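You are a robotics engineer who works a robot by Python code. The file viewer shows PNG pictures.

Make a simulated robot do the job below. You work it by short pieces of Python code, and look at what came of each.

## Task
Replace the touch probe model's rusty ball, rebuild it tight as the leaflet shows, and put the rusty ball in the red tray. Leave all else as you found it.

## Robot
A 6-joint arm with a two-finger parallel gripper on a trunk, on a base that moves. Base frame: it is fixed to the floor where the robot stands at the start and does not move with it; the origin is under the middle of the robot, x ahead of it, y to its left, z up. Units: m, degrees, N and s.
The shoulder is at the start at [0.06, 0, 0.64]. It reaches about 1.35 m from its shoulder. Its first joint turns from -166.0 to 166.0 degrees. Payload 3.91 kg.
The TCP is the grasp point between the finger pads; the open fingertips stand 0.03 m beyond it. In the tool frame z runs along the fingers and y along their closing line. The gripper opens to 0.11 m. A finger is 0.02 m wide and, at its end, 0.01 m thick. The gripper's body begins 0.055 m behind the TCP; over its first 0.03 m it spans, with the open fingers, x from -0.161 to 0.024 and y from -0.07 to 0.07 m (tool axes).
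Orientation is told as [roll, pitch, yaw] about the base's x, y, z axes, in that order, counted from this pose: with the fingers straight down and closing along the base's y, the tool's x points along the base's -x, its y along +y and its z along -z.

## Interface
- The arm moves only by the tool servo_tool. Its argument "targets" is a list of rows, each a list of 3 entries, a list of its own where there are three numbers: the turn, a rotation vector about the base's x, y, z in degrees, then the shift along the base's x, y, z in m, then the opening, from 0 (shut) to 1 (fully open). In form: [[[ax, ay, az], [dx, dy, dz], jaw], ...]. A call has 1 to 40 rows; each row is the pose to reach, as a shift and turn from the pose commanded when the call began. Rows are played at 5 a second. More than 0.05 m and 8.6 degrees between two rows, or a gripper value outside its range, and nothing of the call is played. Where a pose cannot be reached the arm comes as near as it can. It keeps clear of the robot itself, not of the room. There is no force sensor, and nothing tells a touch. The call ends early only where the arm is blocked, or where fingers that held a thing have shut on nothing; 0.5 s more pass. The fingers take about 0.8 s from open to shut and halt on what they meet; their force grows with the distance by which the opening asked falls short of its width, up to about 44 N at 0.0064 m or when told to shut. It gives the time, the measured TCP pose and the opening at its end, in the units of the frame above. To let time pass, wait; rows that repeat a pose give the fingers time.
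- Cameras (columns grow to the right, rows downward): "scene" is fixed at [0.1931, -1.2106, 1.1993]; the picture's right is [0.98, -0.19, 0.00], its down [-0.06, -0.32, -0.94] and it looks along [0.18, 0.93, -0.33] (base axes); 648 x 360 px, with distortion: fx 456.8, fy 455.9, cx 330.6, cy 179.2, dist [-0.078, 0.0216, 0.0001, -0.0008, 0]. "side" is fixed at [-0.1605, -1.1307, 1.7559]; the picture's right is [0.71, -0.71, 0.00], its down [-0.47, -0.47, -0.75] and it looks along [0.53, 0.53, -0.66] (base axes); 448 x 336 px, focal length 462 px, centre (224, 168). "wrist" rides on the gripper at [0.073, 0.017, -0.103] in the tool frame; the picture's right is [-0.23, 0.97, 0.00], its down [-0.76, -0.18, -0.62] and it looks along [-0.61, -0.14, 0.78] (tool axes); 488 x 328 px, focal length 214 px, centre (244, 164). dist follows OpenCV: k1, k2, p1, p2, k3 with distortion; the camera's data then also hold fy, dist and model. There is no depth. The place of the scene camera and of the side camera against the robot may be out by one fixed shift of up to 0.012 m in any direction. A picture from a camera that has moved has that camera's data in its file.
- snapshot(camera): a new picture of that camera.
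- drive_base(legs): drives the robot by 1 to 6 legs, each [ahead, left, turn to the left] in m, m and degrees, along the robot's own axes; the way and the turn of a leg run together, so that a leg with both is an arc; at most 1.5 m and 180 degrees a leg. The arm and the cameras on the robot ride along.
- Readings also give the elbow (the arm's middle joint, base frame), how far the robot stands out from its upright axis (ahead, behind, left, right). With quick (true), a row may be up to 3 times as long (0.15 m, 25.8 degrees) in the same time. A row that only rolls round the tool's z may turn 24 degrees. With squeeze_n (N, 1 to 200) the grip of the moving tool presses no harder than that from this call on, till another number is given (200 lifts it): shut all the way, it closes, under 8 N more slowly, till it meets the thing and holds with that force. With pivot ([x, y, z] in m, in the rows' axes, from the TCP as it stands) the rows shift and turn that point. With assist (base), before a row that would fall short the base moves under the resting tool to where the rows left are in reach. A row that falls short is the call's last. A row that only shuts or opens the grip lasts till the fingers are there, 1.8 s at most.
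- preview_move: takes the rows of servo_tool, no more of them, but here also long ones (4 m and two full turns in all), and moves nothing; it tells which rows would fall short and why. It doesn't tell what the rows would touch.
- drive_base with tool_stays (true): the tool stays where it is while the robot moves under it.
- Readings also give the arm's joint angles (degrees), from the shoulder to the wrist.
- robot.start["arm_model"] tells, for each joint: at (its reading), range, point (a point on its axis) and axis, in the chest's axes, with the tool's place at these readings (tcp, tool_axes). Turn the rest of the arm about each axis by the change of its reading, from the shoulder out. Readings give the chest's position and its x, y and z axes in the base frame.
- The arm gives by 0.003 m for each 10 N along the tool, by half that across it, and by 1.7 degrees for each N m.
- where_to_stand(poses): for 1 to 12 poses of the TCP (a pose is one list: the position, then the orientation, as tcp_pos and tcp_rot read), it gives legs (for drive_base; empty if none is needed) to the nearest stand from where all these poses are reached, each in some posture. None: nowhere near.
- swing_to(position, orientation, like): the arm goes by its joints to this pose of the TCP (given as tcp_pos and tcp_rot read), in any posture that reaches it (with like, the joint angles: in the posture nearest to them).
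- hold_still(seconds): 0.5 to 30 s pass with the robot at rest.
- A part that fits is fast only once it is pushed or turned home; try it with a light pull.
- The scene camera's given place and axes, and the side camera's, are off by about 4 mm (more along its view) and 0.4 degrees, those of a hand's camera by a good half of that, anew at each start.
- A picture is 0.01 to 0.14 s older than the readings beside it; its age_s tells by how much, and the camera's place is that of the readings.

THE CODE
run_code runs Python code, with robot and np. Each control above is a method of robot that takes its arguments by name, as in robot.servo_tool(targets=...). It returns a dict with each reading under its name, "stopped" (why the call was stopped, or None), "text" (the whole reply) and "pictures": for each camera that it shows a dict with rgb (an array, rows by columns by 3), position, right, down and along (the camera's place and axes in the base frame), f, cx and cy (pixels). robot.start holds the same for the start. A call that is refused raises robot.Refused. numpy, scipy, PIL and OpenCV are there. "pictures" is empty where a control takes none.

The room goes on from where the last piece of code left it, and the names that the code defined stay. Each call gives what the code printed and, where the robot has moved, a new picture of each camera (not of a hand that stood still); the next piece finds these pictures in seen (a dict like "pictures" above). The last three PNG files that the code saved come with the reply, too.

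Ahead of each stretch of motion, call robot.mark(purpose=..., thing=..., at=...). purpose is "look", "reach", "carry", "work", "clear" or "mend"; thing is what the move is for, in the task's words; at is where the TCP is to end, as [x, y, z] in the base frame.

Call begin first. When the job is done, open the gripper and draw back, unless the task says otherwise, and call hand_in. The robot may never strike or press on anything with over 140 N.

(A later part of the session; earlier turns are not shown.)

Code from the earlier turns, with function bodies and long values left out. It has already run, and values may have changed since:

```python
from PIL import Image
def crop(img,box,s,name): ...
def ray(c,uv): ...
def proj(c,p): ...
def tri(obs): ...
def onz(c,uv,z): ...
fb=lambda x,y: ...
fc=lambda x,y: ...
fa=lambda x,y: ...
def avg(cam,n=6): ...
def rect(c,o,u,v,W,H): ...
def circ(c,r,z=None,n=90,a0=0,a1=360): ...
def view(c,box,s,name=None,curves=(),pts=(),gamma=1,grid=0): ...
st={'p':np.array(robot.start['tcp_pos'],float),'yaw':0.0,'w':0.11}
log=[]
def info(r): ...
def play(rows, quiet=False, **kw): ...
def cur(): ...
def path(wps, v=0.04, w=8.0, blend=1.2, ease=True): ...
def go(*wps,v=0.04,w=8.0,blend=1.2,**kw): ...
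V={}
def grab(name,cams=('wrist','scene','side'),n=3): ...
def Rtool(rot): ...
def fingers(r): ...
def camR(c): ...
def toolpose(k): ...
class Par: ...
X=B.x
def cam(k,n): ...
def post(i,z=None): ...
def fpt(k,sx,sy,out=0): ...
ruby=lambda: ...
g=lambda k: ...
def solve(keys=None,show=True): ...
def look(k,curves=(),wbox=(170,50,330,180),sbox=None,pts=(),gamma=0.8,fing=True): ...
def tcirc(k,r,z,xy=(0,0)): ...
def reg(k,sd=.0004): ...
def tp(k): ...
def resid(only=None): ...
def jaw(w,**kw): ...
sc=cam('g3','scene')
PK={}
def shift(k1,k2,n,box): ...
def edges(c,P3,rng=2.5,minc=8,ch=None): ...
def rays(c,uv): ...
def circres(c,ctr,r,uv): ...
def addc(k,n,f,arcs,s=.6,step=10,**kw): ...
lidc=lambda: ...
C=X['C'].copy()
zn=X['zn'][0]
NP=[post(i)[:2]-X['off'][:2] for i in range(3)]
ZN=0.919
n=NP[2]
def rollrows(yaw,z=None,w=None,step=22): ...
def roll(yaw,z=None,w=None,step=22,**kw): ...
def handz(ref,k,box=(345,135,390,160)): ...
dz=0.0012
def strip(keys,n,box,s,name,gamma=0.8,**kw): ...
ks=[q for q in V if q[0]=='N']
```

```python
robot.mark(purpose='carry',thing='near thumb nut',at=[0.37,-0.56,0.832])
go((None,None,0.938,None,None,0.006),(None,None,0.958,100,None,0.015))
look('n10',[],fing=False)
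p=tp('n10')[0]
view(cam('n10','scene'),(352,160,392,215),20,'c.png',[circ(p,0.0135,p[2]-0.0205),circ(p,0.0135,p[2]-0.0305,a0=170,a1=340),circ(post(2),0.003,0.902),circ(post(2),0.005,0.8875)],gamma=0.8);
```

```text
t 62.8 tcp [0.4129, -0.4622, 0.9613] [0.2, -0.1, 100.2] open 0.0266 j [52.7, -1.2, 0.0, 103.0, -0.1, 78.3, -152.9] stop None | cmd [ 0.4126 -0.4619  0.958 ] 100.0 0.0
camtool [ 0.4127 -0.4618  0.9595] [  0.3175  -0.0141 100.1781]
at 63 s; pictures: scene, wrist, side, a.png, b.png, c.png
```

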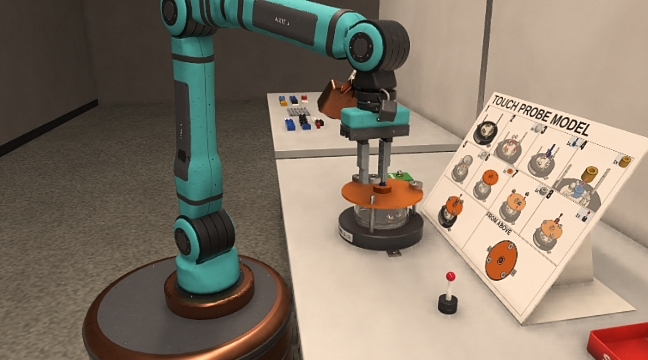

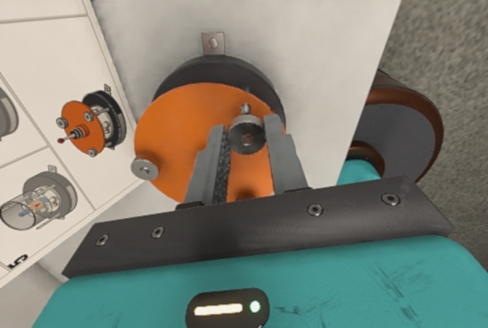

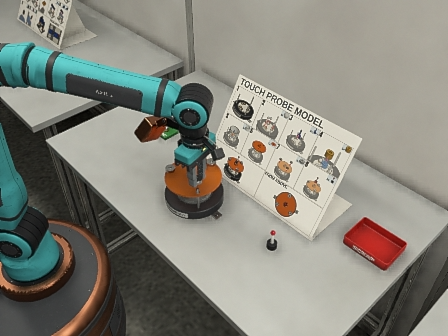

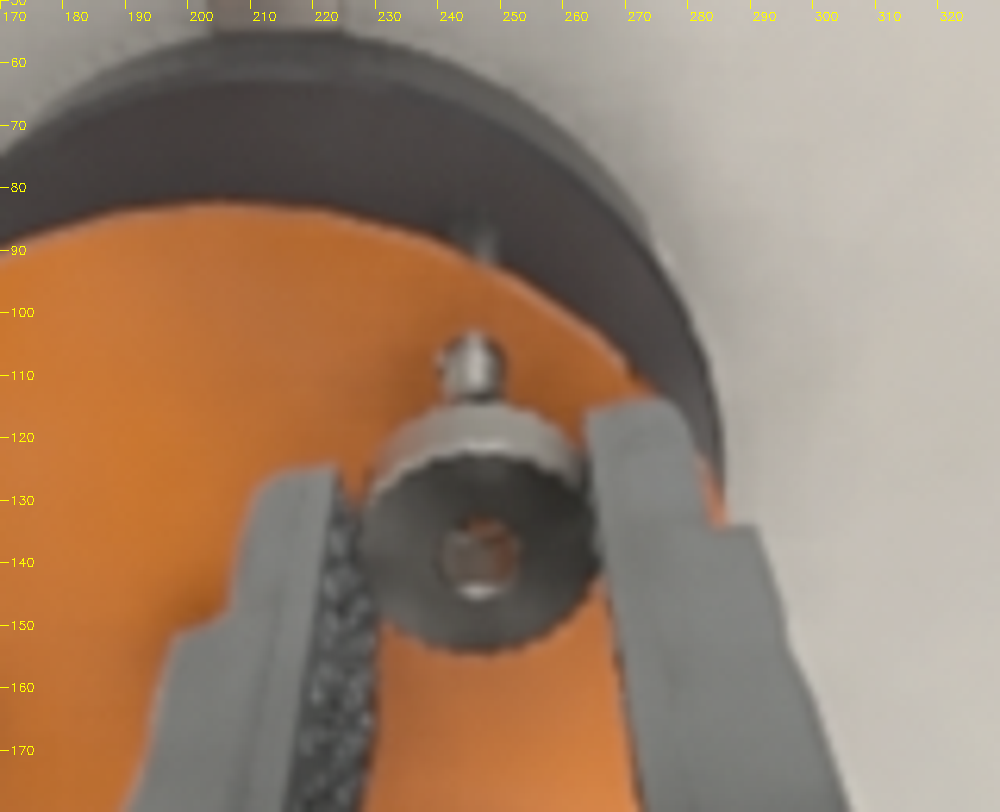

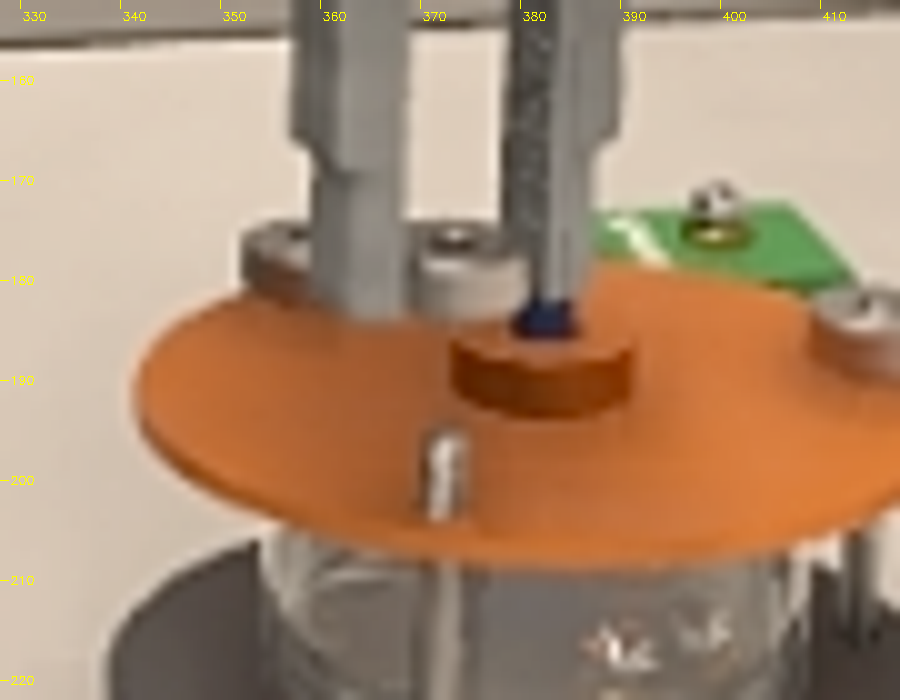

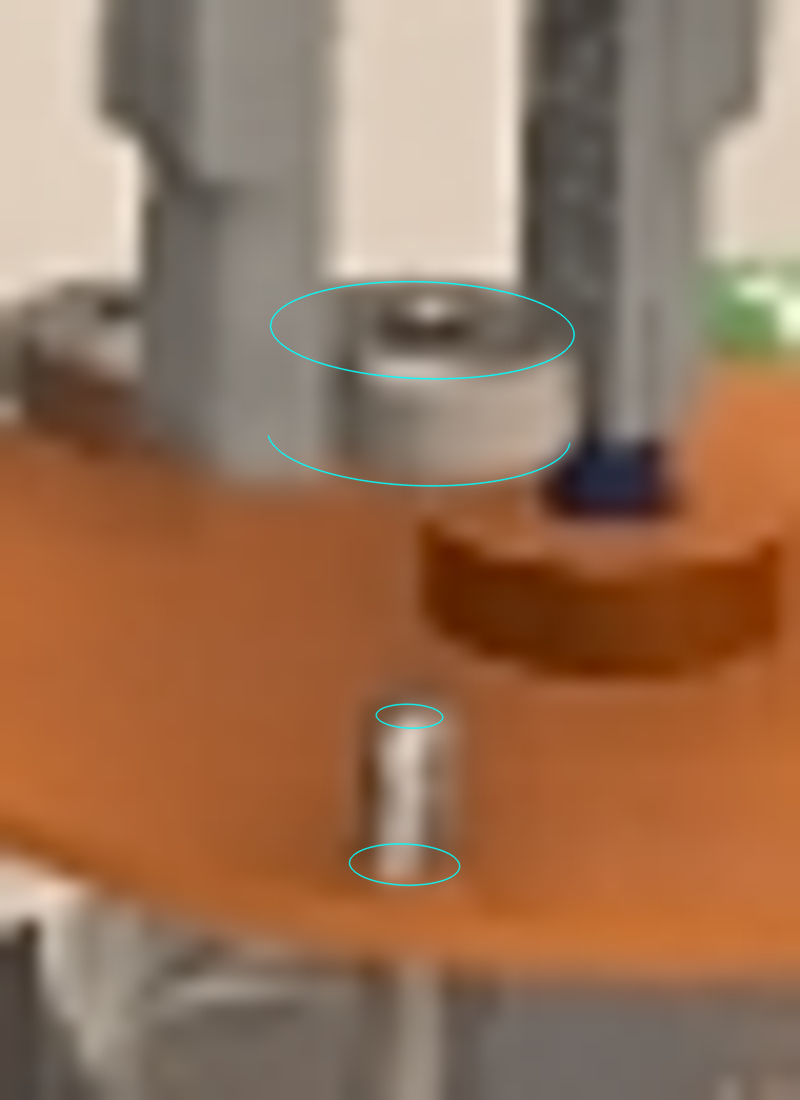

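```python
def go2(*wps,**kw):
    try: return go(*wps,w=14,**kw)
    except robot.Refused as e:
        print('refused',e);return go(*wps,w=8.4,**kw)
ZT=0.8308
PK['nutN']=(0.37,-0.565,ZT,-70)
go2((0.385,-0.53,0.955,20,None),(0.37,-0.565,0.92,-40,None),(None,None,0.842,-70,None,0.03),(None,None,ZT,None,None,0.006))
grab('p1')
robot.mark(purpose='clear',thing='near thumb nut',at=[0.37,-0.565,0.9])
jaw(0.04);grab('p2')
print('nut',shift('p1','p2','wrist',(228,116,264,156)),'hand',shift('p1','p2','scene',(335,190,400,230)))
strip(['p1','p2'],'wrist',(195,90,300,175),6,'c.png')
```

```text
refused row 2 steps farther than a row can; nothing moved
t 68.4 tcp [0.3682, -0.5644, 0.8327] [0.1, -0.1, -70.0] open 0.0266 j [61.3, 7.4, 0.0, 106.7, 0.1, 65.7, 8.6] stop None | cmd [ 0.37   -0.565   0.8308] -70.0 0.0
t 68.9 tcp [0.3683, -0.5646, 0.8326] [-0.1, 0.1, -69.8] open 0.0404 j [61.3, 7.4, 0.0, 106.7, 0.0, 65.8, 8.6] stop None | cmd [ 0.37   -0.565   0.8308] -70.0 0.04
nut (array([-1.36, -0.42]), 0.737) hand (array([0.34, 0.1 ]), 0.991)
at 69 s; pictures: scene, wrist, side, c.png
```

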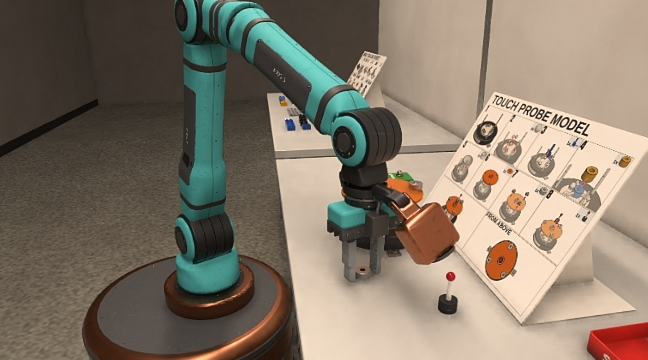

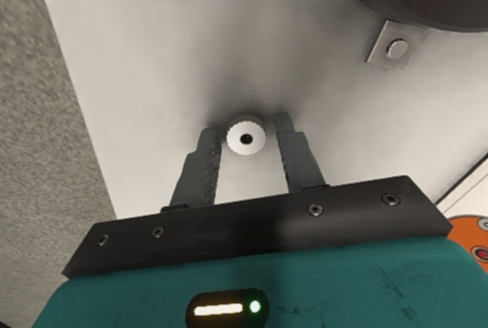

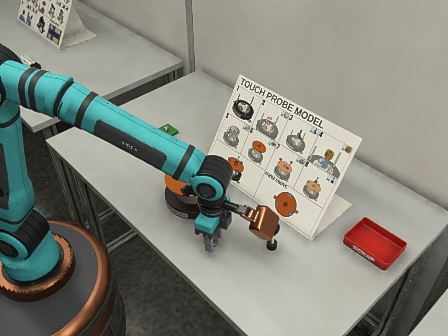

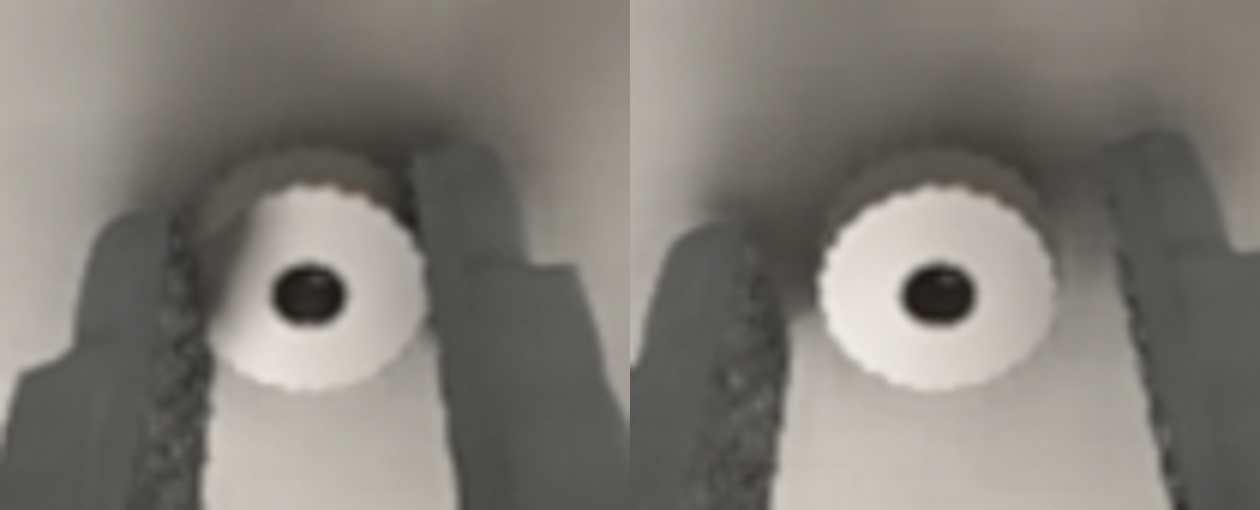

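```python
n=NP[0]
robot.mark(purpose='reach',thing='far thumb nut',at=[n[0],n[1],0.92])
go((None,None,0.87,None,None,0.03),(0.385,-0.55,0.96,-105,None),(n[0],n[1],0.962,-190,0.038),(None,None,0.935,-210,None,0.015),(None,None,ZN,None,None,0.01),w=8.4)
look('r1',[circ(post(0),0.0135,zn)],pts=[post(0)])
print(shift('n2','r1','wrist',(236,128,258,150)))
```

```text
t 73.6 tcp [0.5177, -0.4077, 0.921] [0.2, -0.1, 150.0] open 0.0376 j [41.7, 2.3, 0.0, 103.3, -0.1, 74.4, 168.4] stop None | cmd [ 0.5169 -0.407   0.919 ] -210.0 0.038
camtool [ 0.517  -0.4069  0.9205] [  0.1414  -0.0339 149.9083]
(array([-0.52,  1.23]), 0.947)
at 74 s; pictures: scene, wrist, side, a.png, b.png
```

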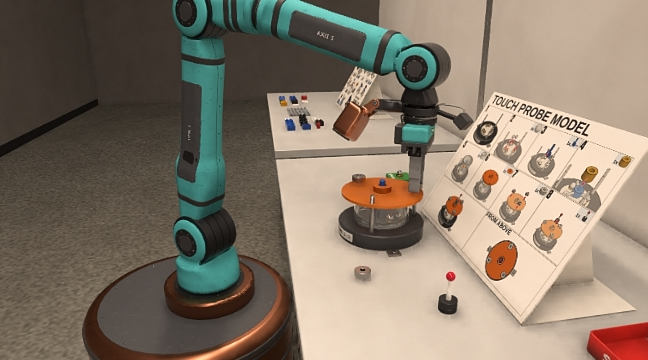

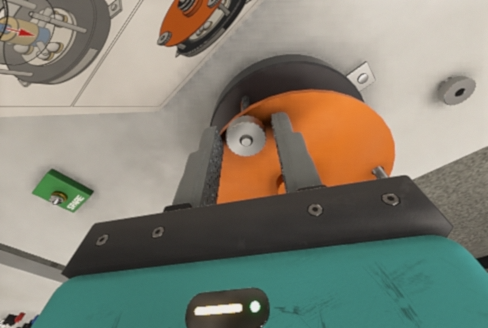

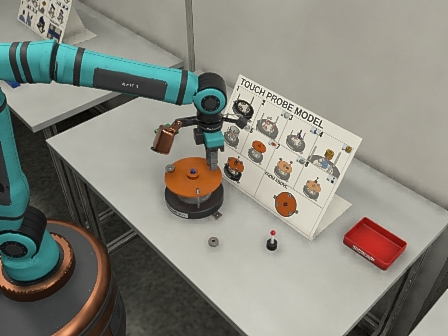

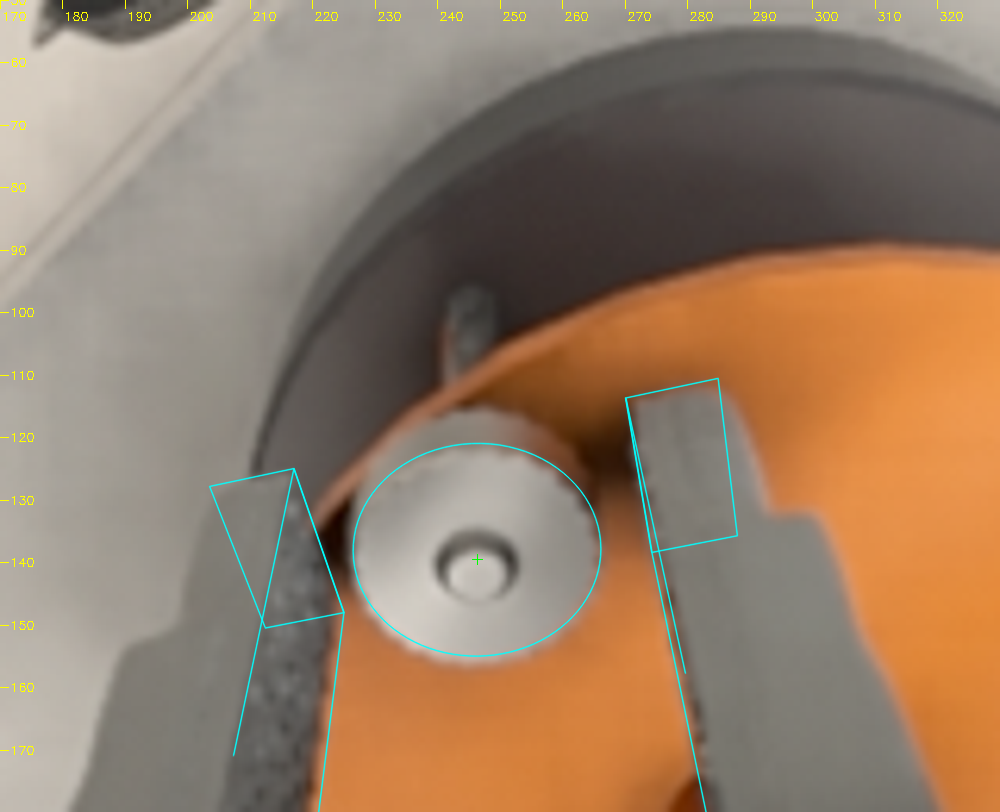

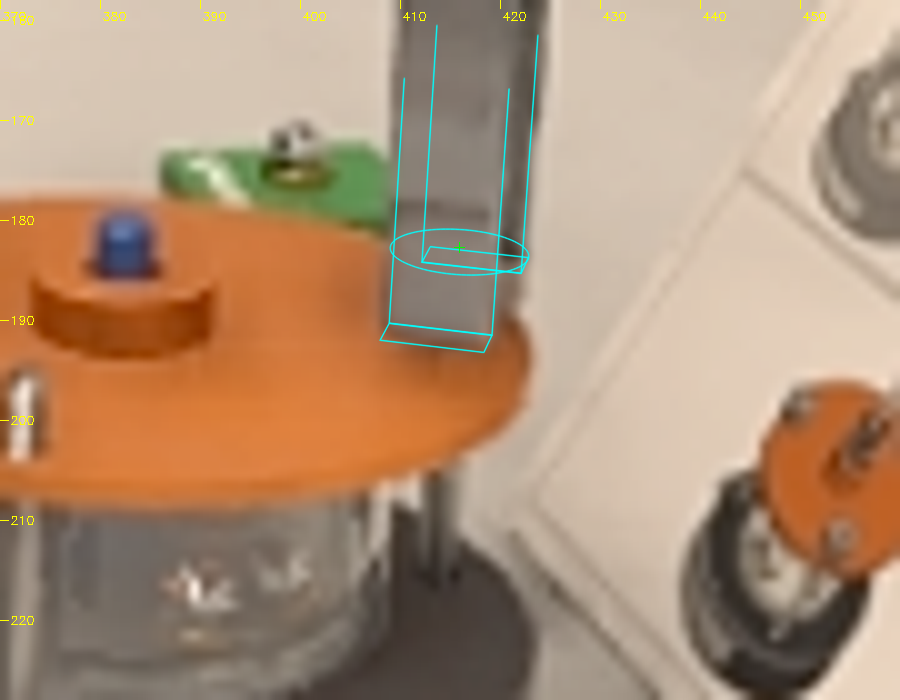

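```python
NP[0]=NP[0]+[-0.0004,0.0002];n=NP[0]
robot.mark(purpose='work',thing='far thumb nut: unscrew',at=[n[0],n[1],0.925])
play([[n[0],n[1],ZN,-210,0.0]]*1,quiet=True)
print(log[-1][1]['opening'])
PITCH=0.00125
r=roll(-50,z=ZN+PITCH*160/360+0.0005,step=16)
grab('R1');reg('R1')
strip(['r1','R1'],'wrist',(205,100,290,170),6,'c.png')
view(V['R1']['scene'],(380,80,540,230),6,'a.png');
```

```text
0.027
t 77.1 tcp [0.517, -0.4066, 0.9208] [0.1, -0.1, -50.1] open 0.027 j [41.8, 2.1, 0.0, 103.4, 0.2, 74.2, 8.2] stop None | cmd [ 0.5165 -0.4068  0.9201] -50.0 0.0
at 77 s; pictures: scene, wrist, side, c.png, a.png
```

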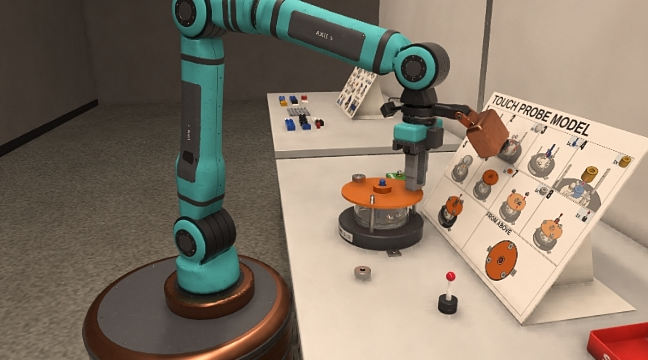

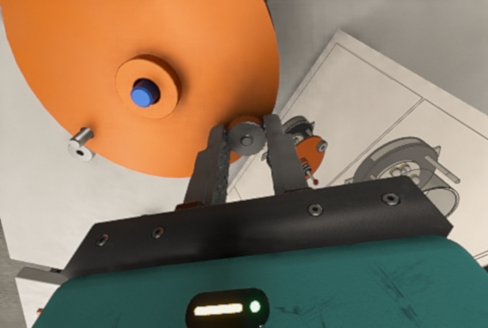

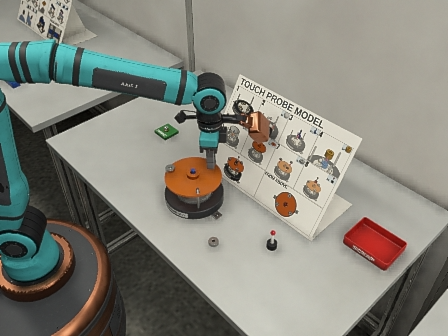

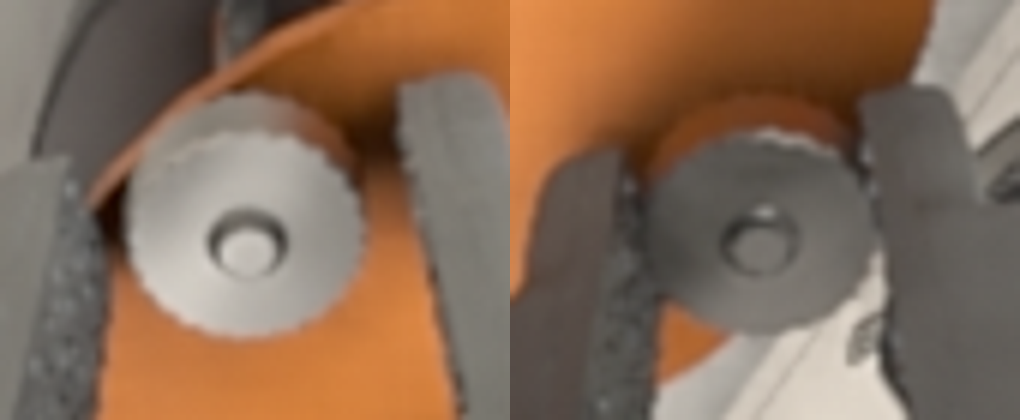

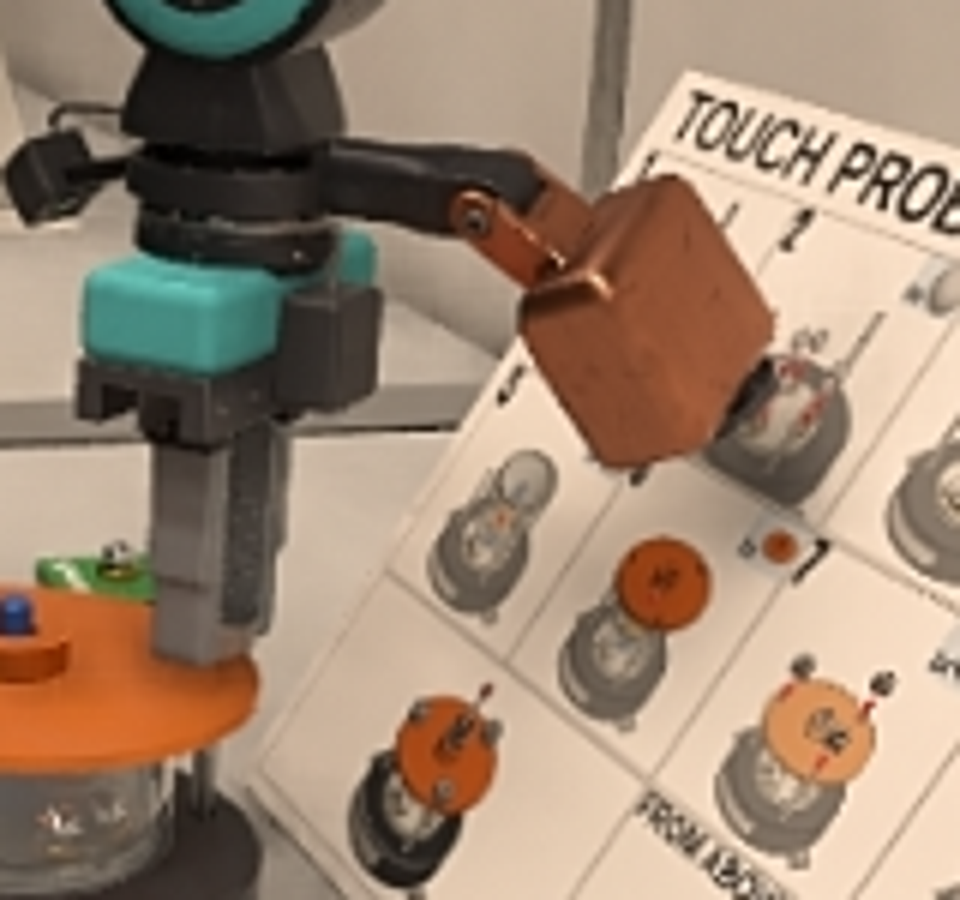

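```python
print('leaflet',shift('start','R1','scene',(520,95,620,150)))
dz=PITCH*160/360;HB=(392,122,432,152)
for k in range(2,10):
    z0=ZN+(k-1)*dz
    play([[n[0],n[1],z0,-50,0.038]],quiet=True)
    if k==2: grab('Rref',('scene',))
    roll(-210,quiet=True);jaw(0,quiet=True)
    r=roll(-50,z=z0+dz+0.002,step=20,quiet=True)
    key='R%d'%k;grab(key);hz,cc=handz('Rref',key,HB)
    print(k,'cmd',st['p'][2].round(4),'hand',round(hz,4),cc,'lag mm',round((st['p'][2]-hz)*1e3,2),r['tcp_pos'],r['tcp_rot'],r['opening'])
    if st['p'][2]-hz<0.0008: break
ks=[q for q in V if q[0]=='R' and q!='Rref'][-4:]
strip(ks,'wrist',(215,105,280,165),6,'c.png',gamma=0.6);strip(ks,'scene',(398,168,433,203),11,'a.png')
```

```text
leaflet (array([ 0.01, -0.  ]), 0.999)
2 cmd 0.9221 hand 0.9203 0.987 lag mm 1.81 [0.5169, -0.4069, 0.9214] [-0.1, 0.0, -50.0] 0.0266
3 cmd 0.9227 hand 0.9218 0.986 lag mm 0.89 [0.5174, -0.4077, 0.9237] [-0.3, 0.1, -50.3] 0.0262
4 cmd 0.9232 hand 0.9212 0.988 lag mm 2.01 [0.517, -0.4066, 0.9233] [0.1, 0.1, -49.9] 0.0269
5 cmd 0.9238 hand 0.9219 0.985 lag mm 1.84 [0.516, -0.4076, 0.9235] [0.2, 0.0, -50.0] 0.0265
6 cmd 0.9243 hand 0.9228 0.983 lag mm 1.57 [0.5165, -0.4076, 0.9247] [-0.1, 0.0, -49.9] 0.0262
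7 cmd 0.9249 hand 0.9259 0.983 lag mm -0.96 [0.5152, -0.4074, 0.9272] [-0.1, -0.1, -50.0] 0.0268
at 114 s; pictures: scene, wrist, side, c.png, a.png
```

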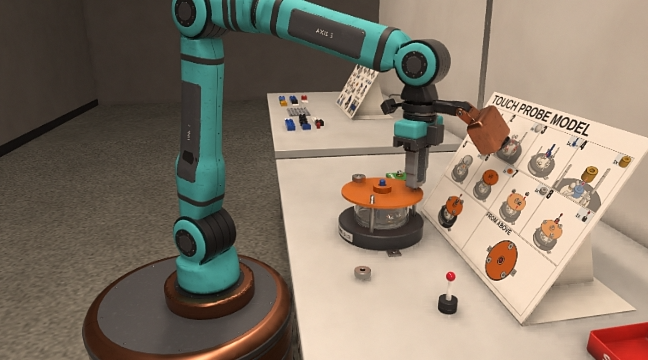

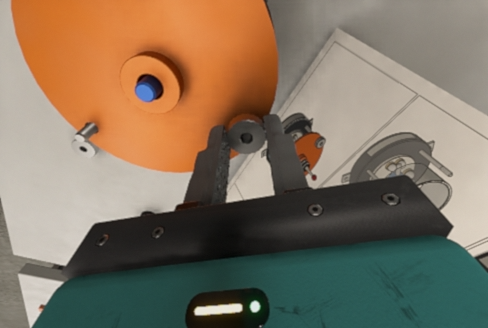

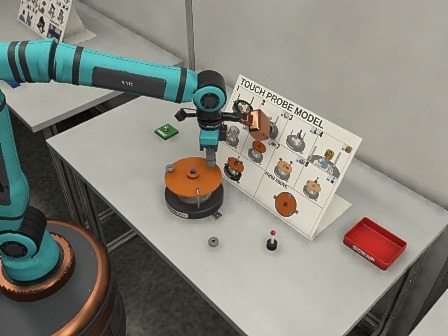

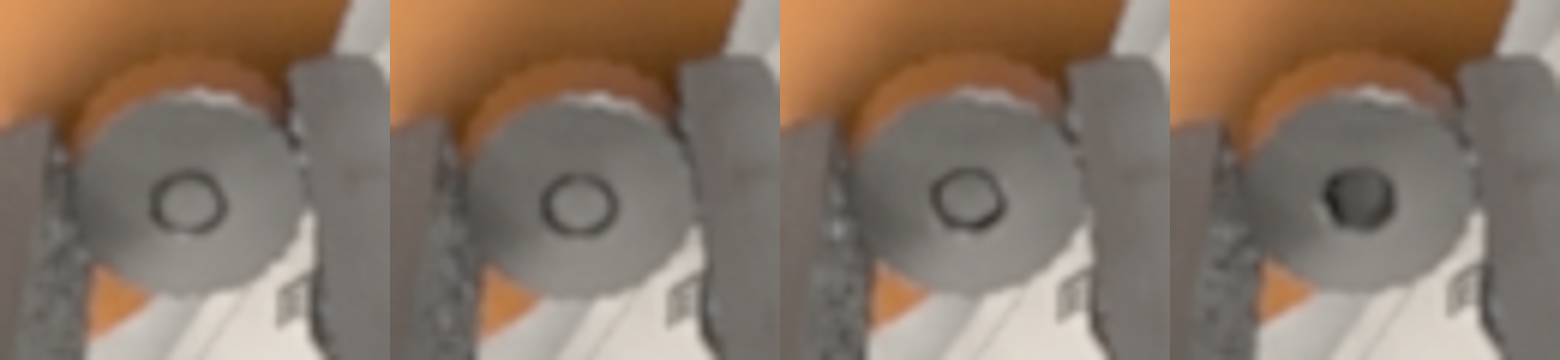

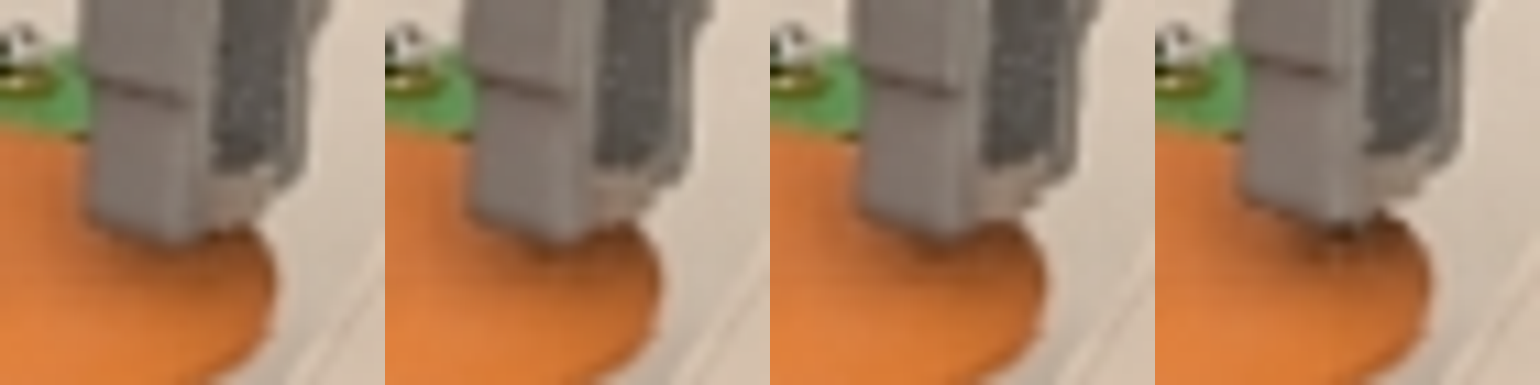

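```python
PK['nutR']=(0.46,-0.565,ZT,-115)
robot.mark(purpose='carry',thing='far thumb nut',at=[0.46,-0.565,0.832])
go((None,None,0.938,None,None,0.006),(None,None,0.955,-58,None,0.015),(0.47,-0.54,0.945,-95,None),(0.46,-0.565,0.90,-108,None),(None,None,0.842,-115,None,0.03),(None,None,ZT,None,None,0.006),w=8.4)
grab('p3')
assert log[-1][1]['opening']>0.02
robot.mark(purpose='clear',thing='far thumb nut',at=[0.46,-0.565,0.87])
jaw(0.04);grab('p4')
n=NP[1]
robot.mark(purpose='reach',thing='left thumb nut',at=[n[0],n[1],0.92])
go((None,None,0.87,None,None,0.03),(0.455,-0.55,0.965,-138,None),(n[0],n[1],0.965,-195,0.038),(None,None,0.935,-212,None,0.015),(None,None,ZN,None,None,0.01),w=8.4)
look('l1',[circ(post(1),0.0135,zn)],pts=[post(1)])
print(shift('n2','l1','wrist',(236,128,258,150)))
strip(['p3','p4'],'wrist',(195,90,300,175),6,'c.png')
```

```text
t 117.8 tcp [0.4586, -0.5663, 0.8339] [-0.3, 0.0, -114.9] open 0.0268 j [54.8, 11.8, 0.0, 100.9, -0.2, 67.3, 60.2] stop None | cmd [ 0.46   -0.565   0.8308] -115.0 0.0
t 118.4 tcp [0.4593, -0.5658, 0.8337] [0.1, 0.1, -114.9] open 0.0408 j [54.8, 11.7, 0.0, 101.1, 0.2, 66.9, 60.0] stop None | cmd [ 0.46   -0.565   0.8308] -115.0 0.04
t 122.1 tcp [0.416, -0.345, 0.9214] [-0.1, -0.1, 148.1] open 0.0378 j [44.1, -8.8, 0.0, 114.6, 0.1, 74.3, 167.8] stop None | cmd [ 0.4172 -0.3441  0.919 ] -212.0 0.038
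camtool [ 0.4173 -0.344   0.9205] [ -0.073   -0.1179 147.9921]
(array([-0.37, -4.47]), -0.491)
at 122 s; pictures: scene, wrist, side, a.png, b.png, c.png
```

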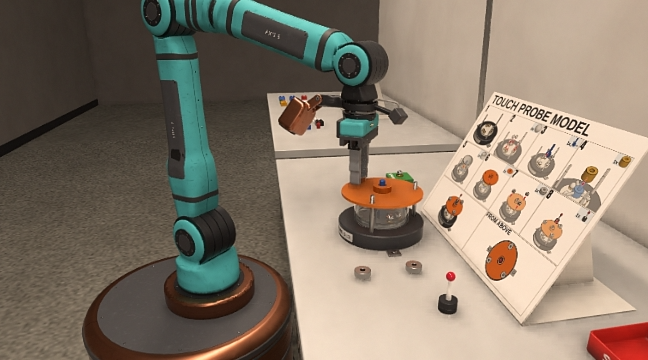

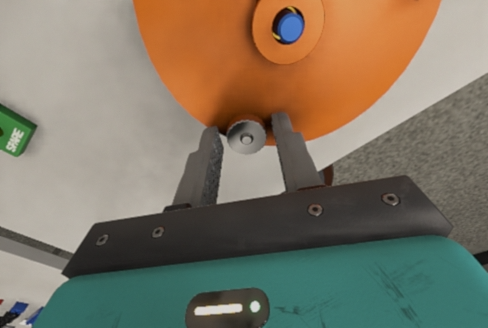

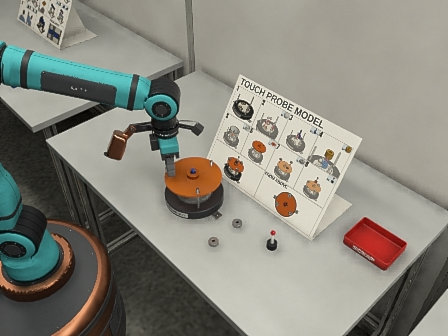

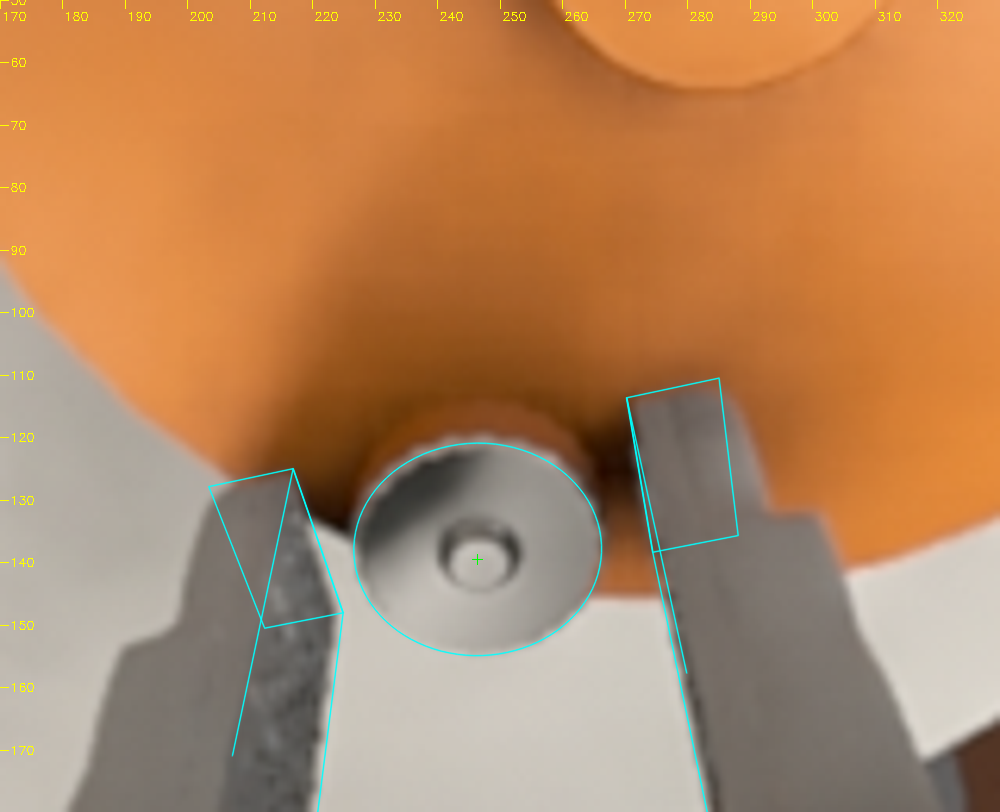

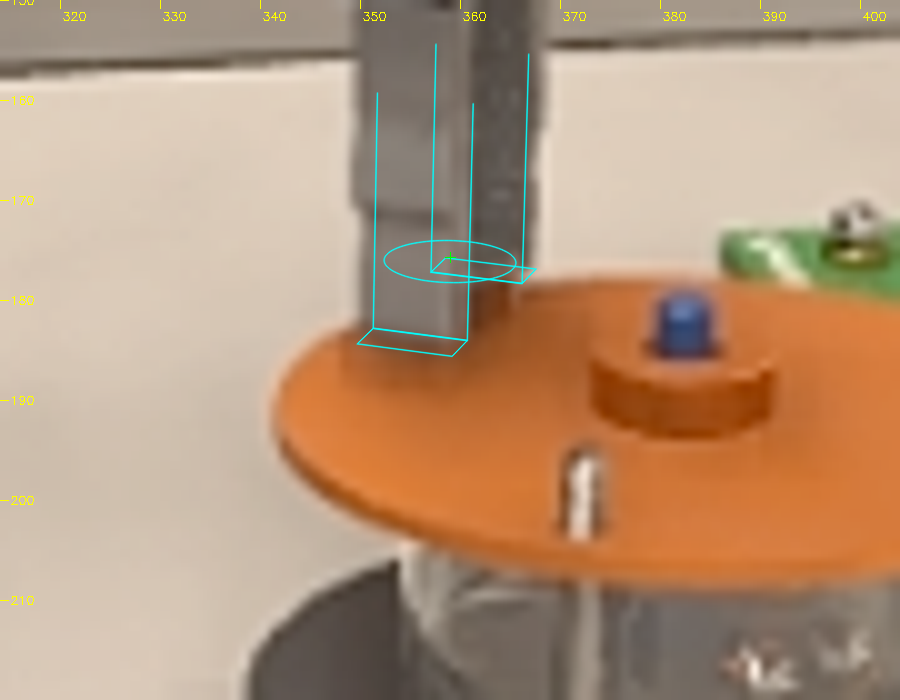

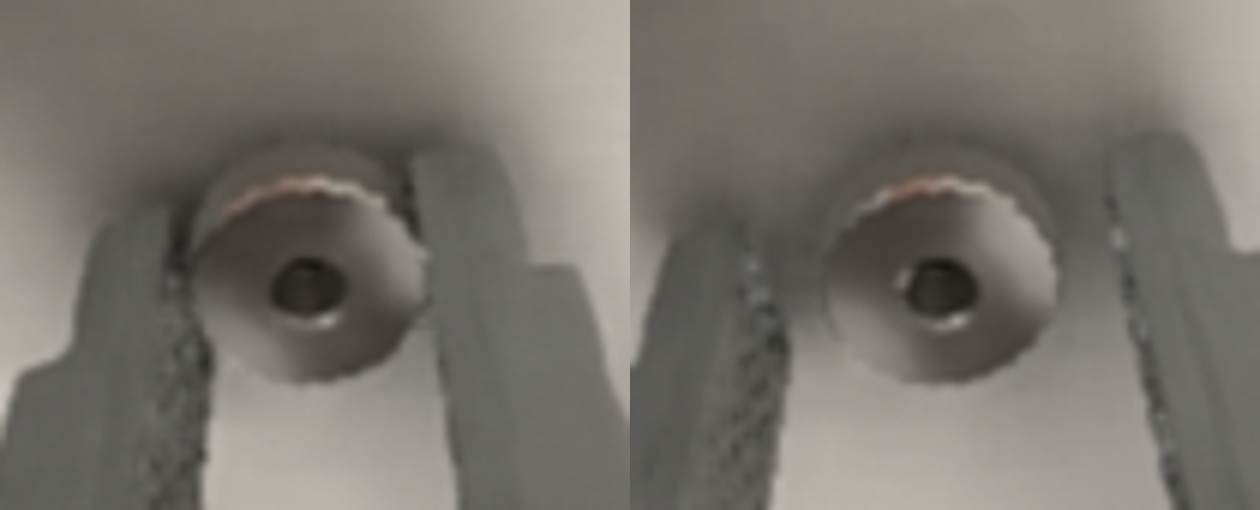

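```python
robot.mark(purpose='work',thing='left thumb nut: unscrew',at=[n[0],n[1],0.925])
dz=PITCH*336/360;HB=(334,117,380,142);free=False
for k in range(1,5):
    z0=ZN+(k-1)*dz
    if k>1:
        play([[n[0],n[1],z0,124,0.038]],quiet=True)
        if k==2: grab('Lref',('scene',))
        roll(-212,quiet=True)
    jaw(0,quiet=True)
    if k<4: r=roll(124,z=z0+dz+(0.0005 if k==1 else 0.002),step=20,quiet=True)
    else: r=roll(-85,z=z0+0.0005+0.0025,step=20,quiet=True)
    key='L%d'%k;grab(key)
    print(k,st['p'],r['tcp_pos'],r['tcp_rot'],r['opening'])
    if k in(2,3):
        hz,cc=handz('Lref',key,HB);print('lag',(st['p'][2]-hz)*1e3,cc)
        if st['p'][2]-hz<0.0003: break
strip([q for q in('L1','L2','L3','L4') if q in V],'wrist',(215,105,280,165),6,'c.png',gamma=0.6)
```

```text
1 [ 0.4172 -0.3441  0.9207] [0.418, -0.3434, 0.9224] [-0.2, 0.0, 123.8] 0.0268
2 [ 0.4172 -0.3441  0.9233] [0.4164, -0.3435, 0.9232] [0.1, -0.1, 124.0] 0.027
lag 0.9769732266767805 0.975
3 [ 0.4172 -0.3441  0.9245] [0.4182, -0.3444, 0.9248] [0.1, -0.1, 124.1] 0.026
lag 1.509242728486626 0.96
4 [ 0.4172 -0.3441  0.9255] [0.4186, -0.3435, 0.9291] [-0.2, -0.3, -85.2] 0.0261
at 154 s; pictures: scene, wrist, side, c.png
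```

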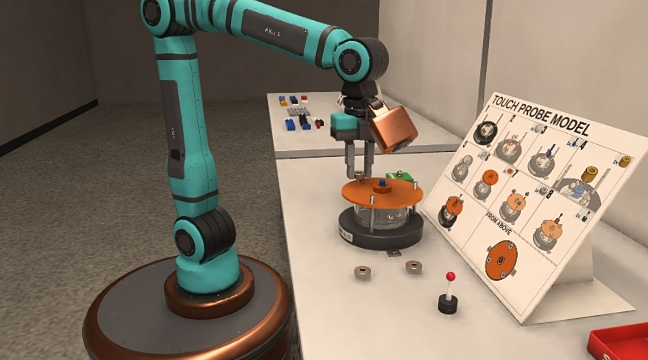

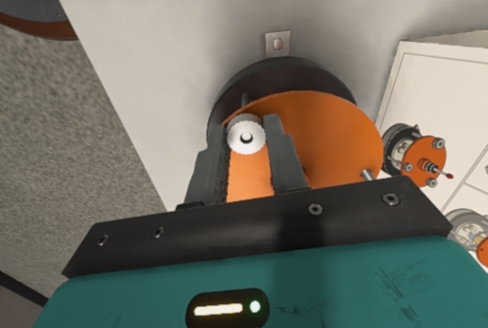

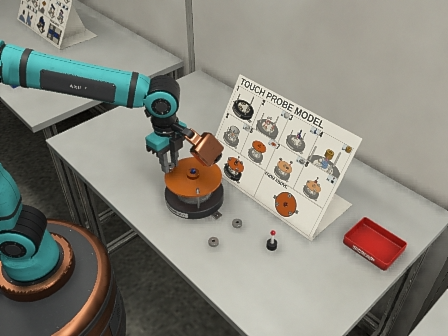

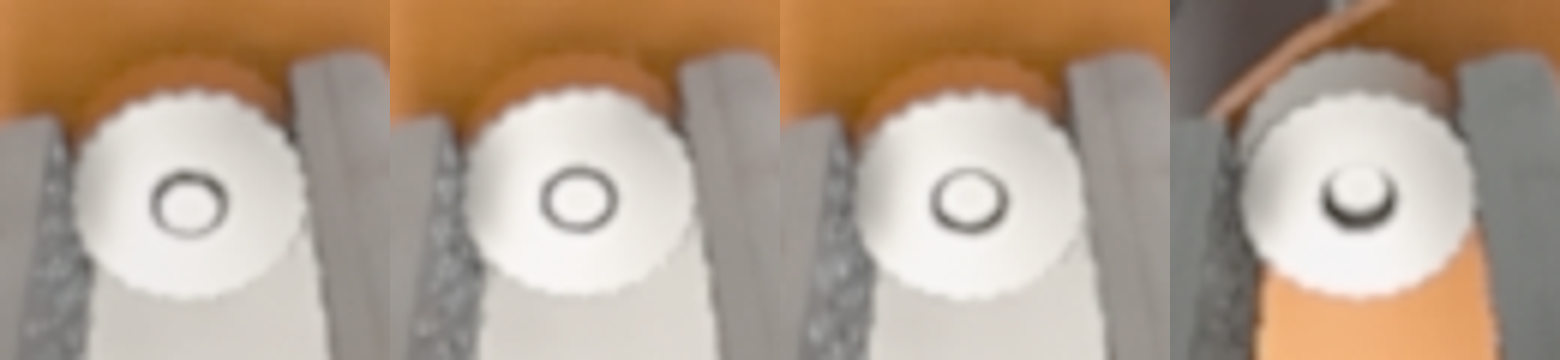

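```python
PK['nutL']=(0.35,-0.275,ZT,-155)
robot.mark(purpose='carry',thing='left thumb nut',at=[0.35,-0.275,0.832])
go((None,None,0.938,None,None,0.005),(None,None,0.952,-93,None,0.015),(0.36,-0.285,0.945,-130,None),(0.35,-0.275,0.90,-148,None),(None,None,0.842,-155,None,0.03),(None,None,ZT,None,None,0.006),w=8.4)
grab('p5')
assert log[-1][1]['opening']>0.02
robot.mark(purpose='clear',thing='left thumb nut',at=[0.35,-0.275,0.87])
jaw(0.04);grab('p6')
CC=C-X['off'][:2]
robot.mark(purpose='reach',thing='orange lid',at=[CC[0],CC[1],0.919])
go((None,None,0.87,None,None,0.03),(0.355,-0.28,0.97,-148,0.05),(CC[0],CC[1],0.97,-130,0.05),(None,None,0.935,None,None,0.02),(None,None,0.918,None,0.048,0.008),w=8.4)
look('d1',[circ(C,0.018,0.8975),circ(C,0.018,0.8875)]+[circ(post(i),0.003,0.902) for i in range(3)],wbox=(120,0,380,200))
strip(['p5','p6'],'wrist',(195,90,300,175),6,'c.png')
```

```text
t 157.8 tcp [0.3499, -0.2736, 0.834] [-0.1, -0.2, -155.1] open 0.0261 j [43.5, -16.1, 0.0, 130.3, -0.1, 65.9, 111.6] stop None | cmd [ 0.35   -0.275   0.8308] -155.0 0.0
t 158.7 tcp [0.3511, -0.2745, 0.8327] [-0.2, -0.2, -155.2] open 0.0401 j [43.4, -16.0, 0.0, 130.2, -0.1, 66.0, 111.8] stop None | cmd [ 0.35   -0.275   0.8308] -155.0 0.04
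t 161.8 tcp [0.4491, -0.4047, 0.9202] [-0.3, 0.0, -130.2] open 0.0485 j [46.1, -2.5, 0.0, 108.5, 0.0, 74.2, 83.9] stop None | cmd [ 0.4489 -0.4044  0.918 ] -130.0 0.048
camtool [ 0.449  -0.4042  0.9195] [  -0.3505    0.1406 -130.1376]
at 162 s; pictures: scene, wrist, side, a.png, b.png, c.png
```

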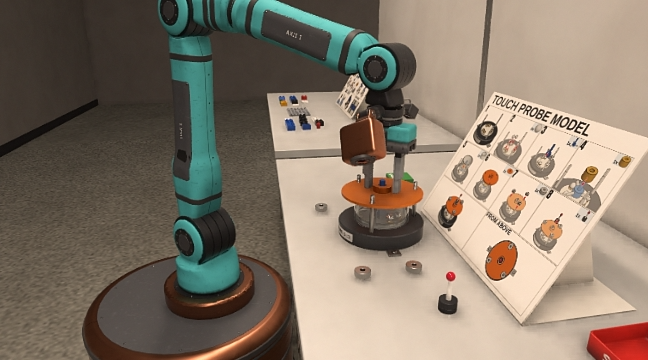

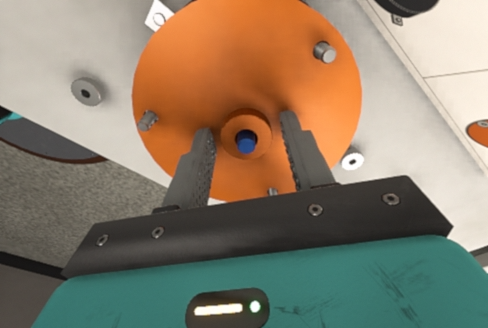

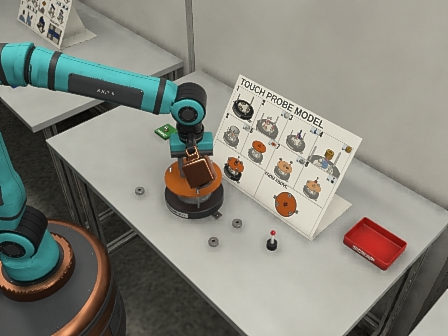

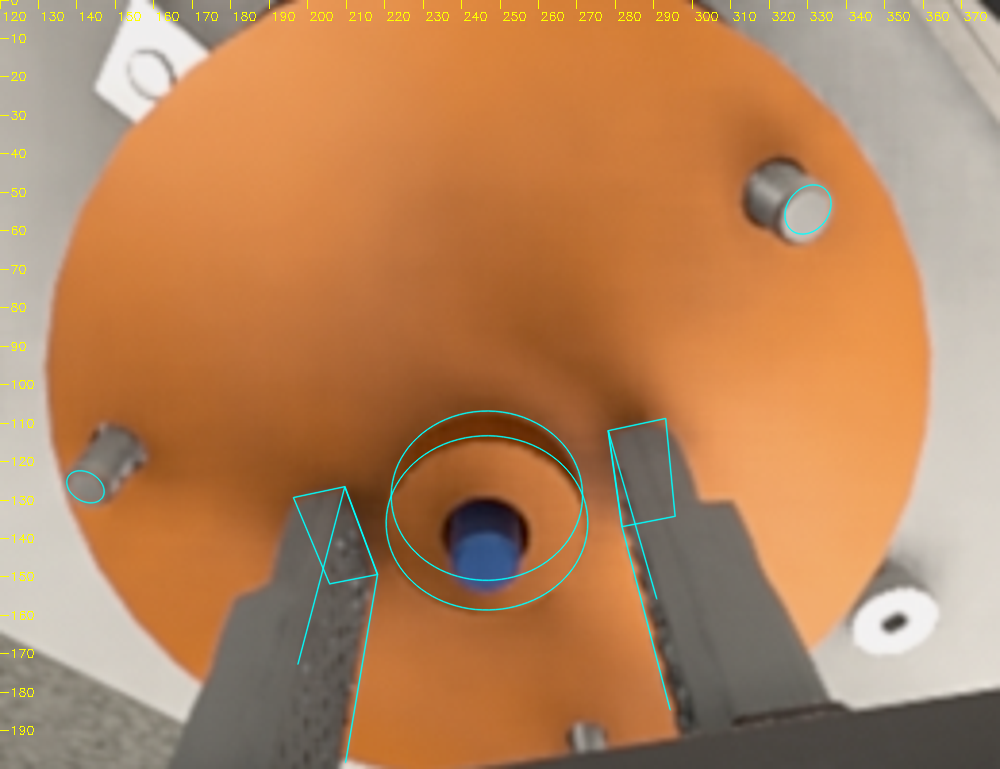

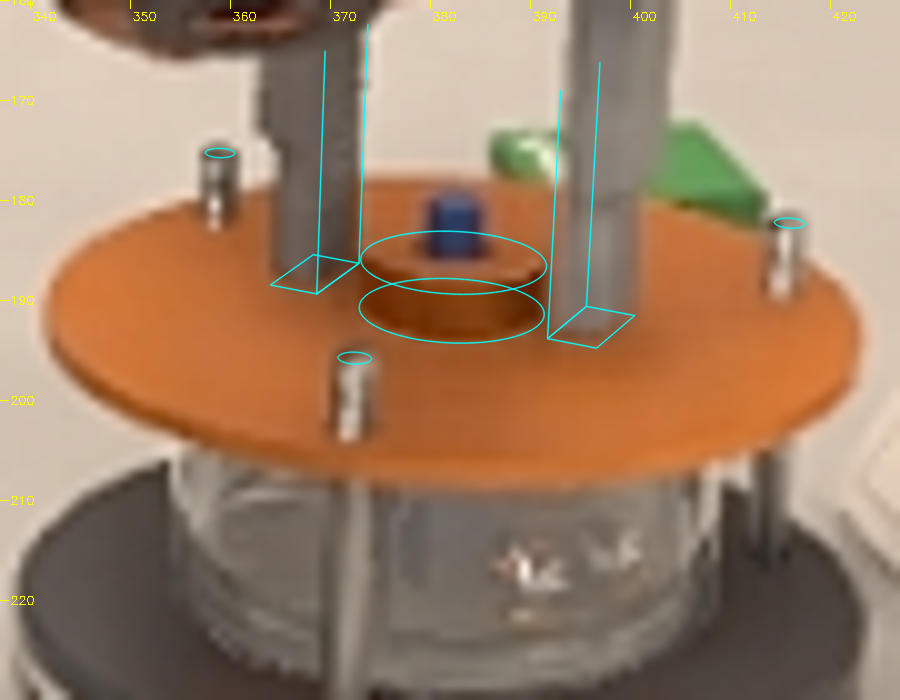

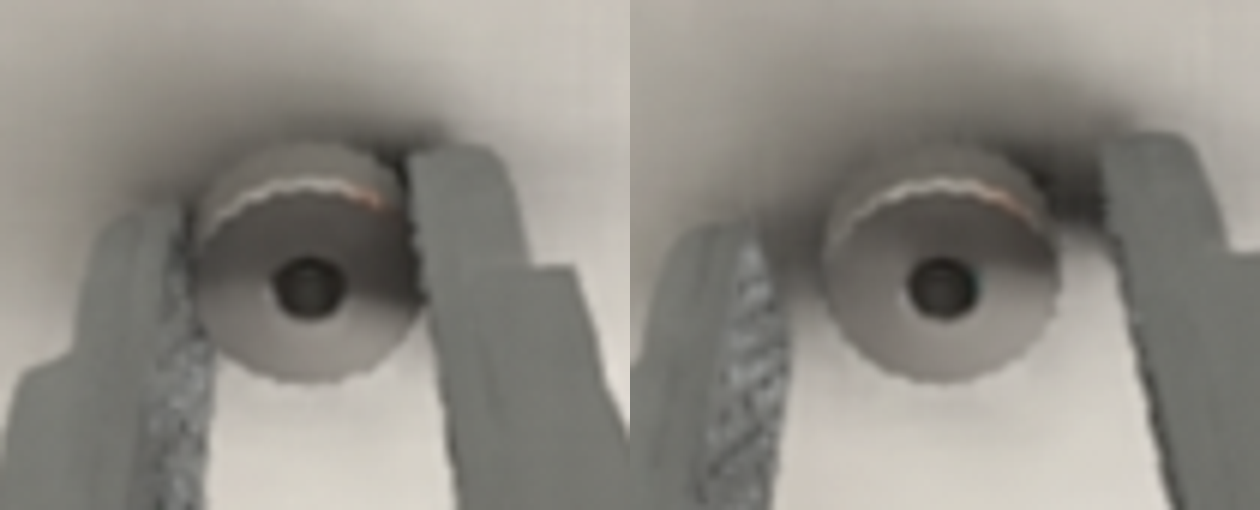

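```python
robot.mark(purpose='carry',thing='orange lid',at=[0.42,-0.13,0.836])
jaw(0);grab('d2');reg('d2')
go((None,None,0.941,None,None,0.006));grab('d3');reg('d3')
strip(['d2','d3'],'wrist',(120,0,380,200),3,'a.png');strip(['d2','d3'],'scene',(330,150,435,250),7,'b.png')
```

```text
t 162.4 tcp [0.4493, -0.4045, 0.9201] [-0.3, 0.0, -130.2] open 0.0348 j [46.1, -2.5, 0.0, 108.5, 0.0, 74.1, 83.9] stop None | cmd [ 0.4489 -0.4044  0.918 ] -130.0 0.0
t 164.0 tcp [0.4492, -0.4043, 0.9428] [-0.3, 0.0, -130.2] open 0.0348 j [46.1, -2.9, 0.0, 106.6, 0.0, 76.5, 83.9] stop None | cmd [ 0.4489 -0.4044  0.941 ] -130.0 0.0
at 164 s; pictures: scene, wrist, side, a.png, b.png
```

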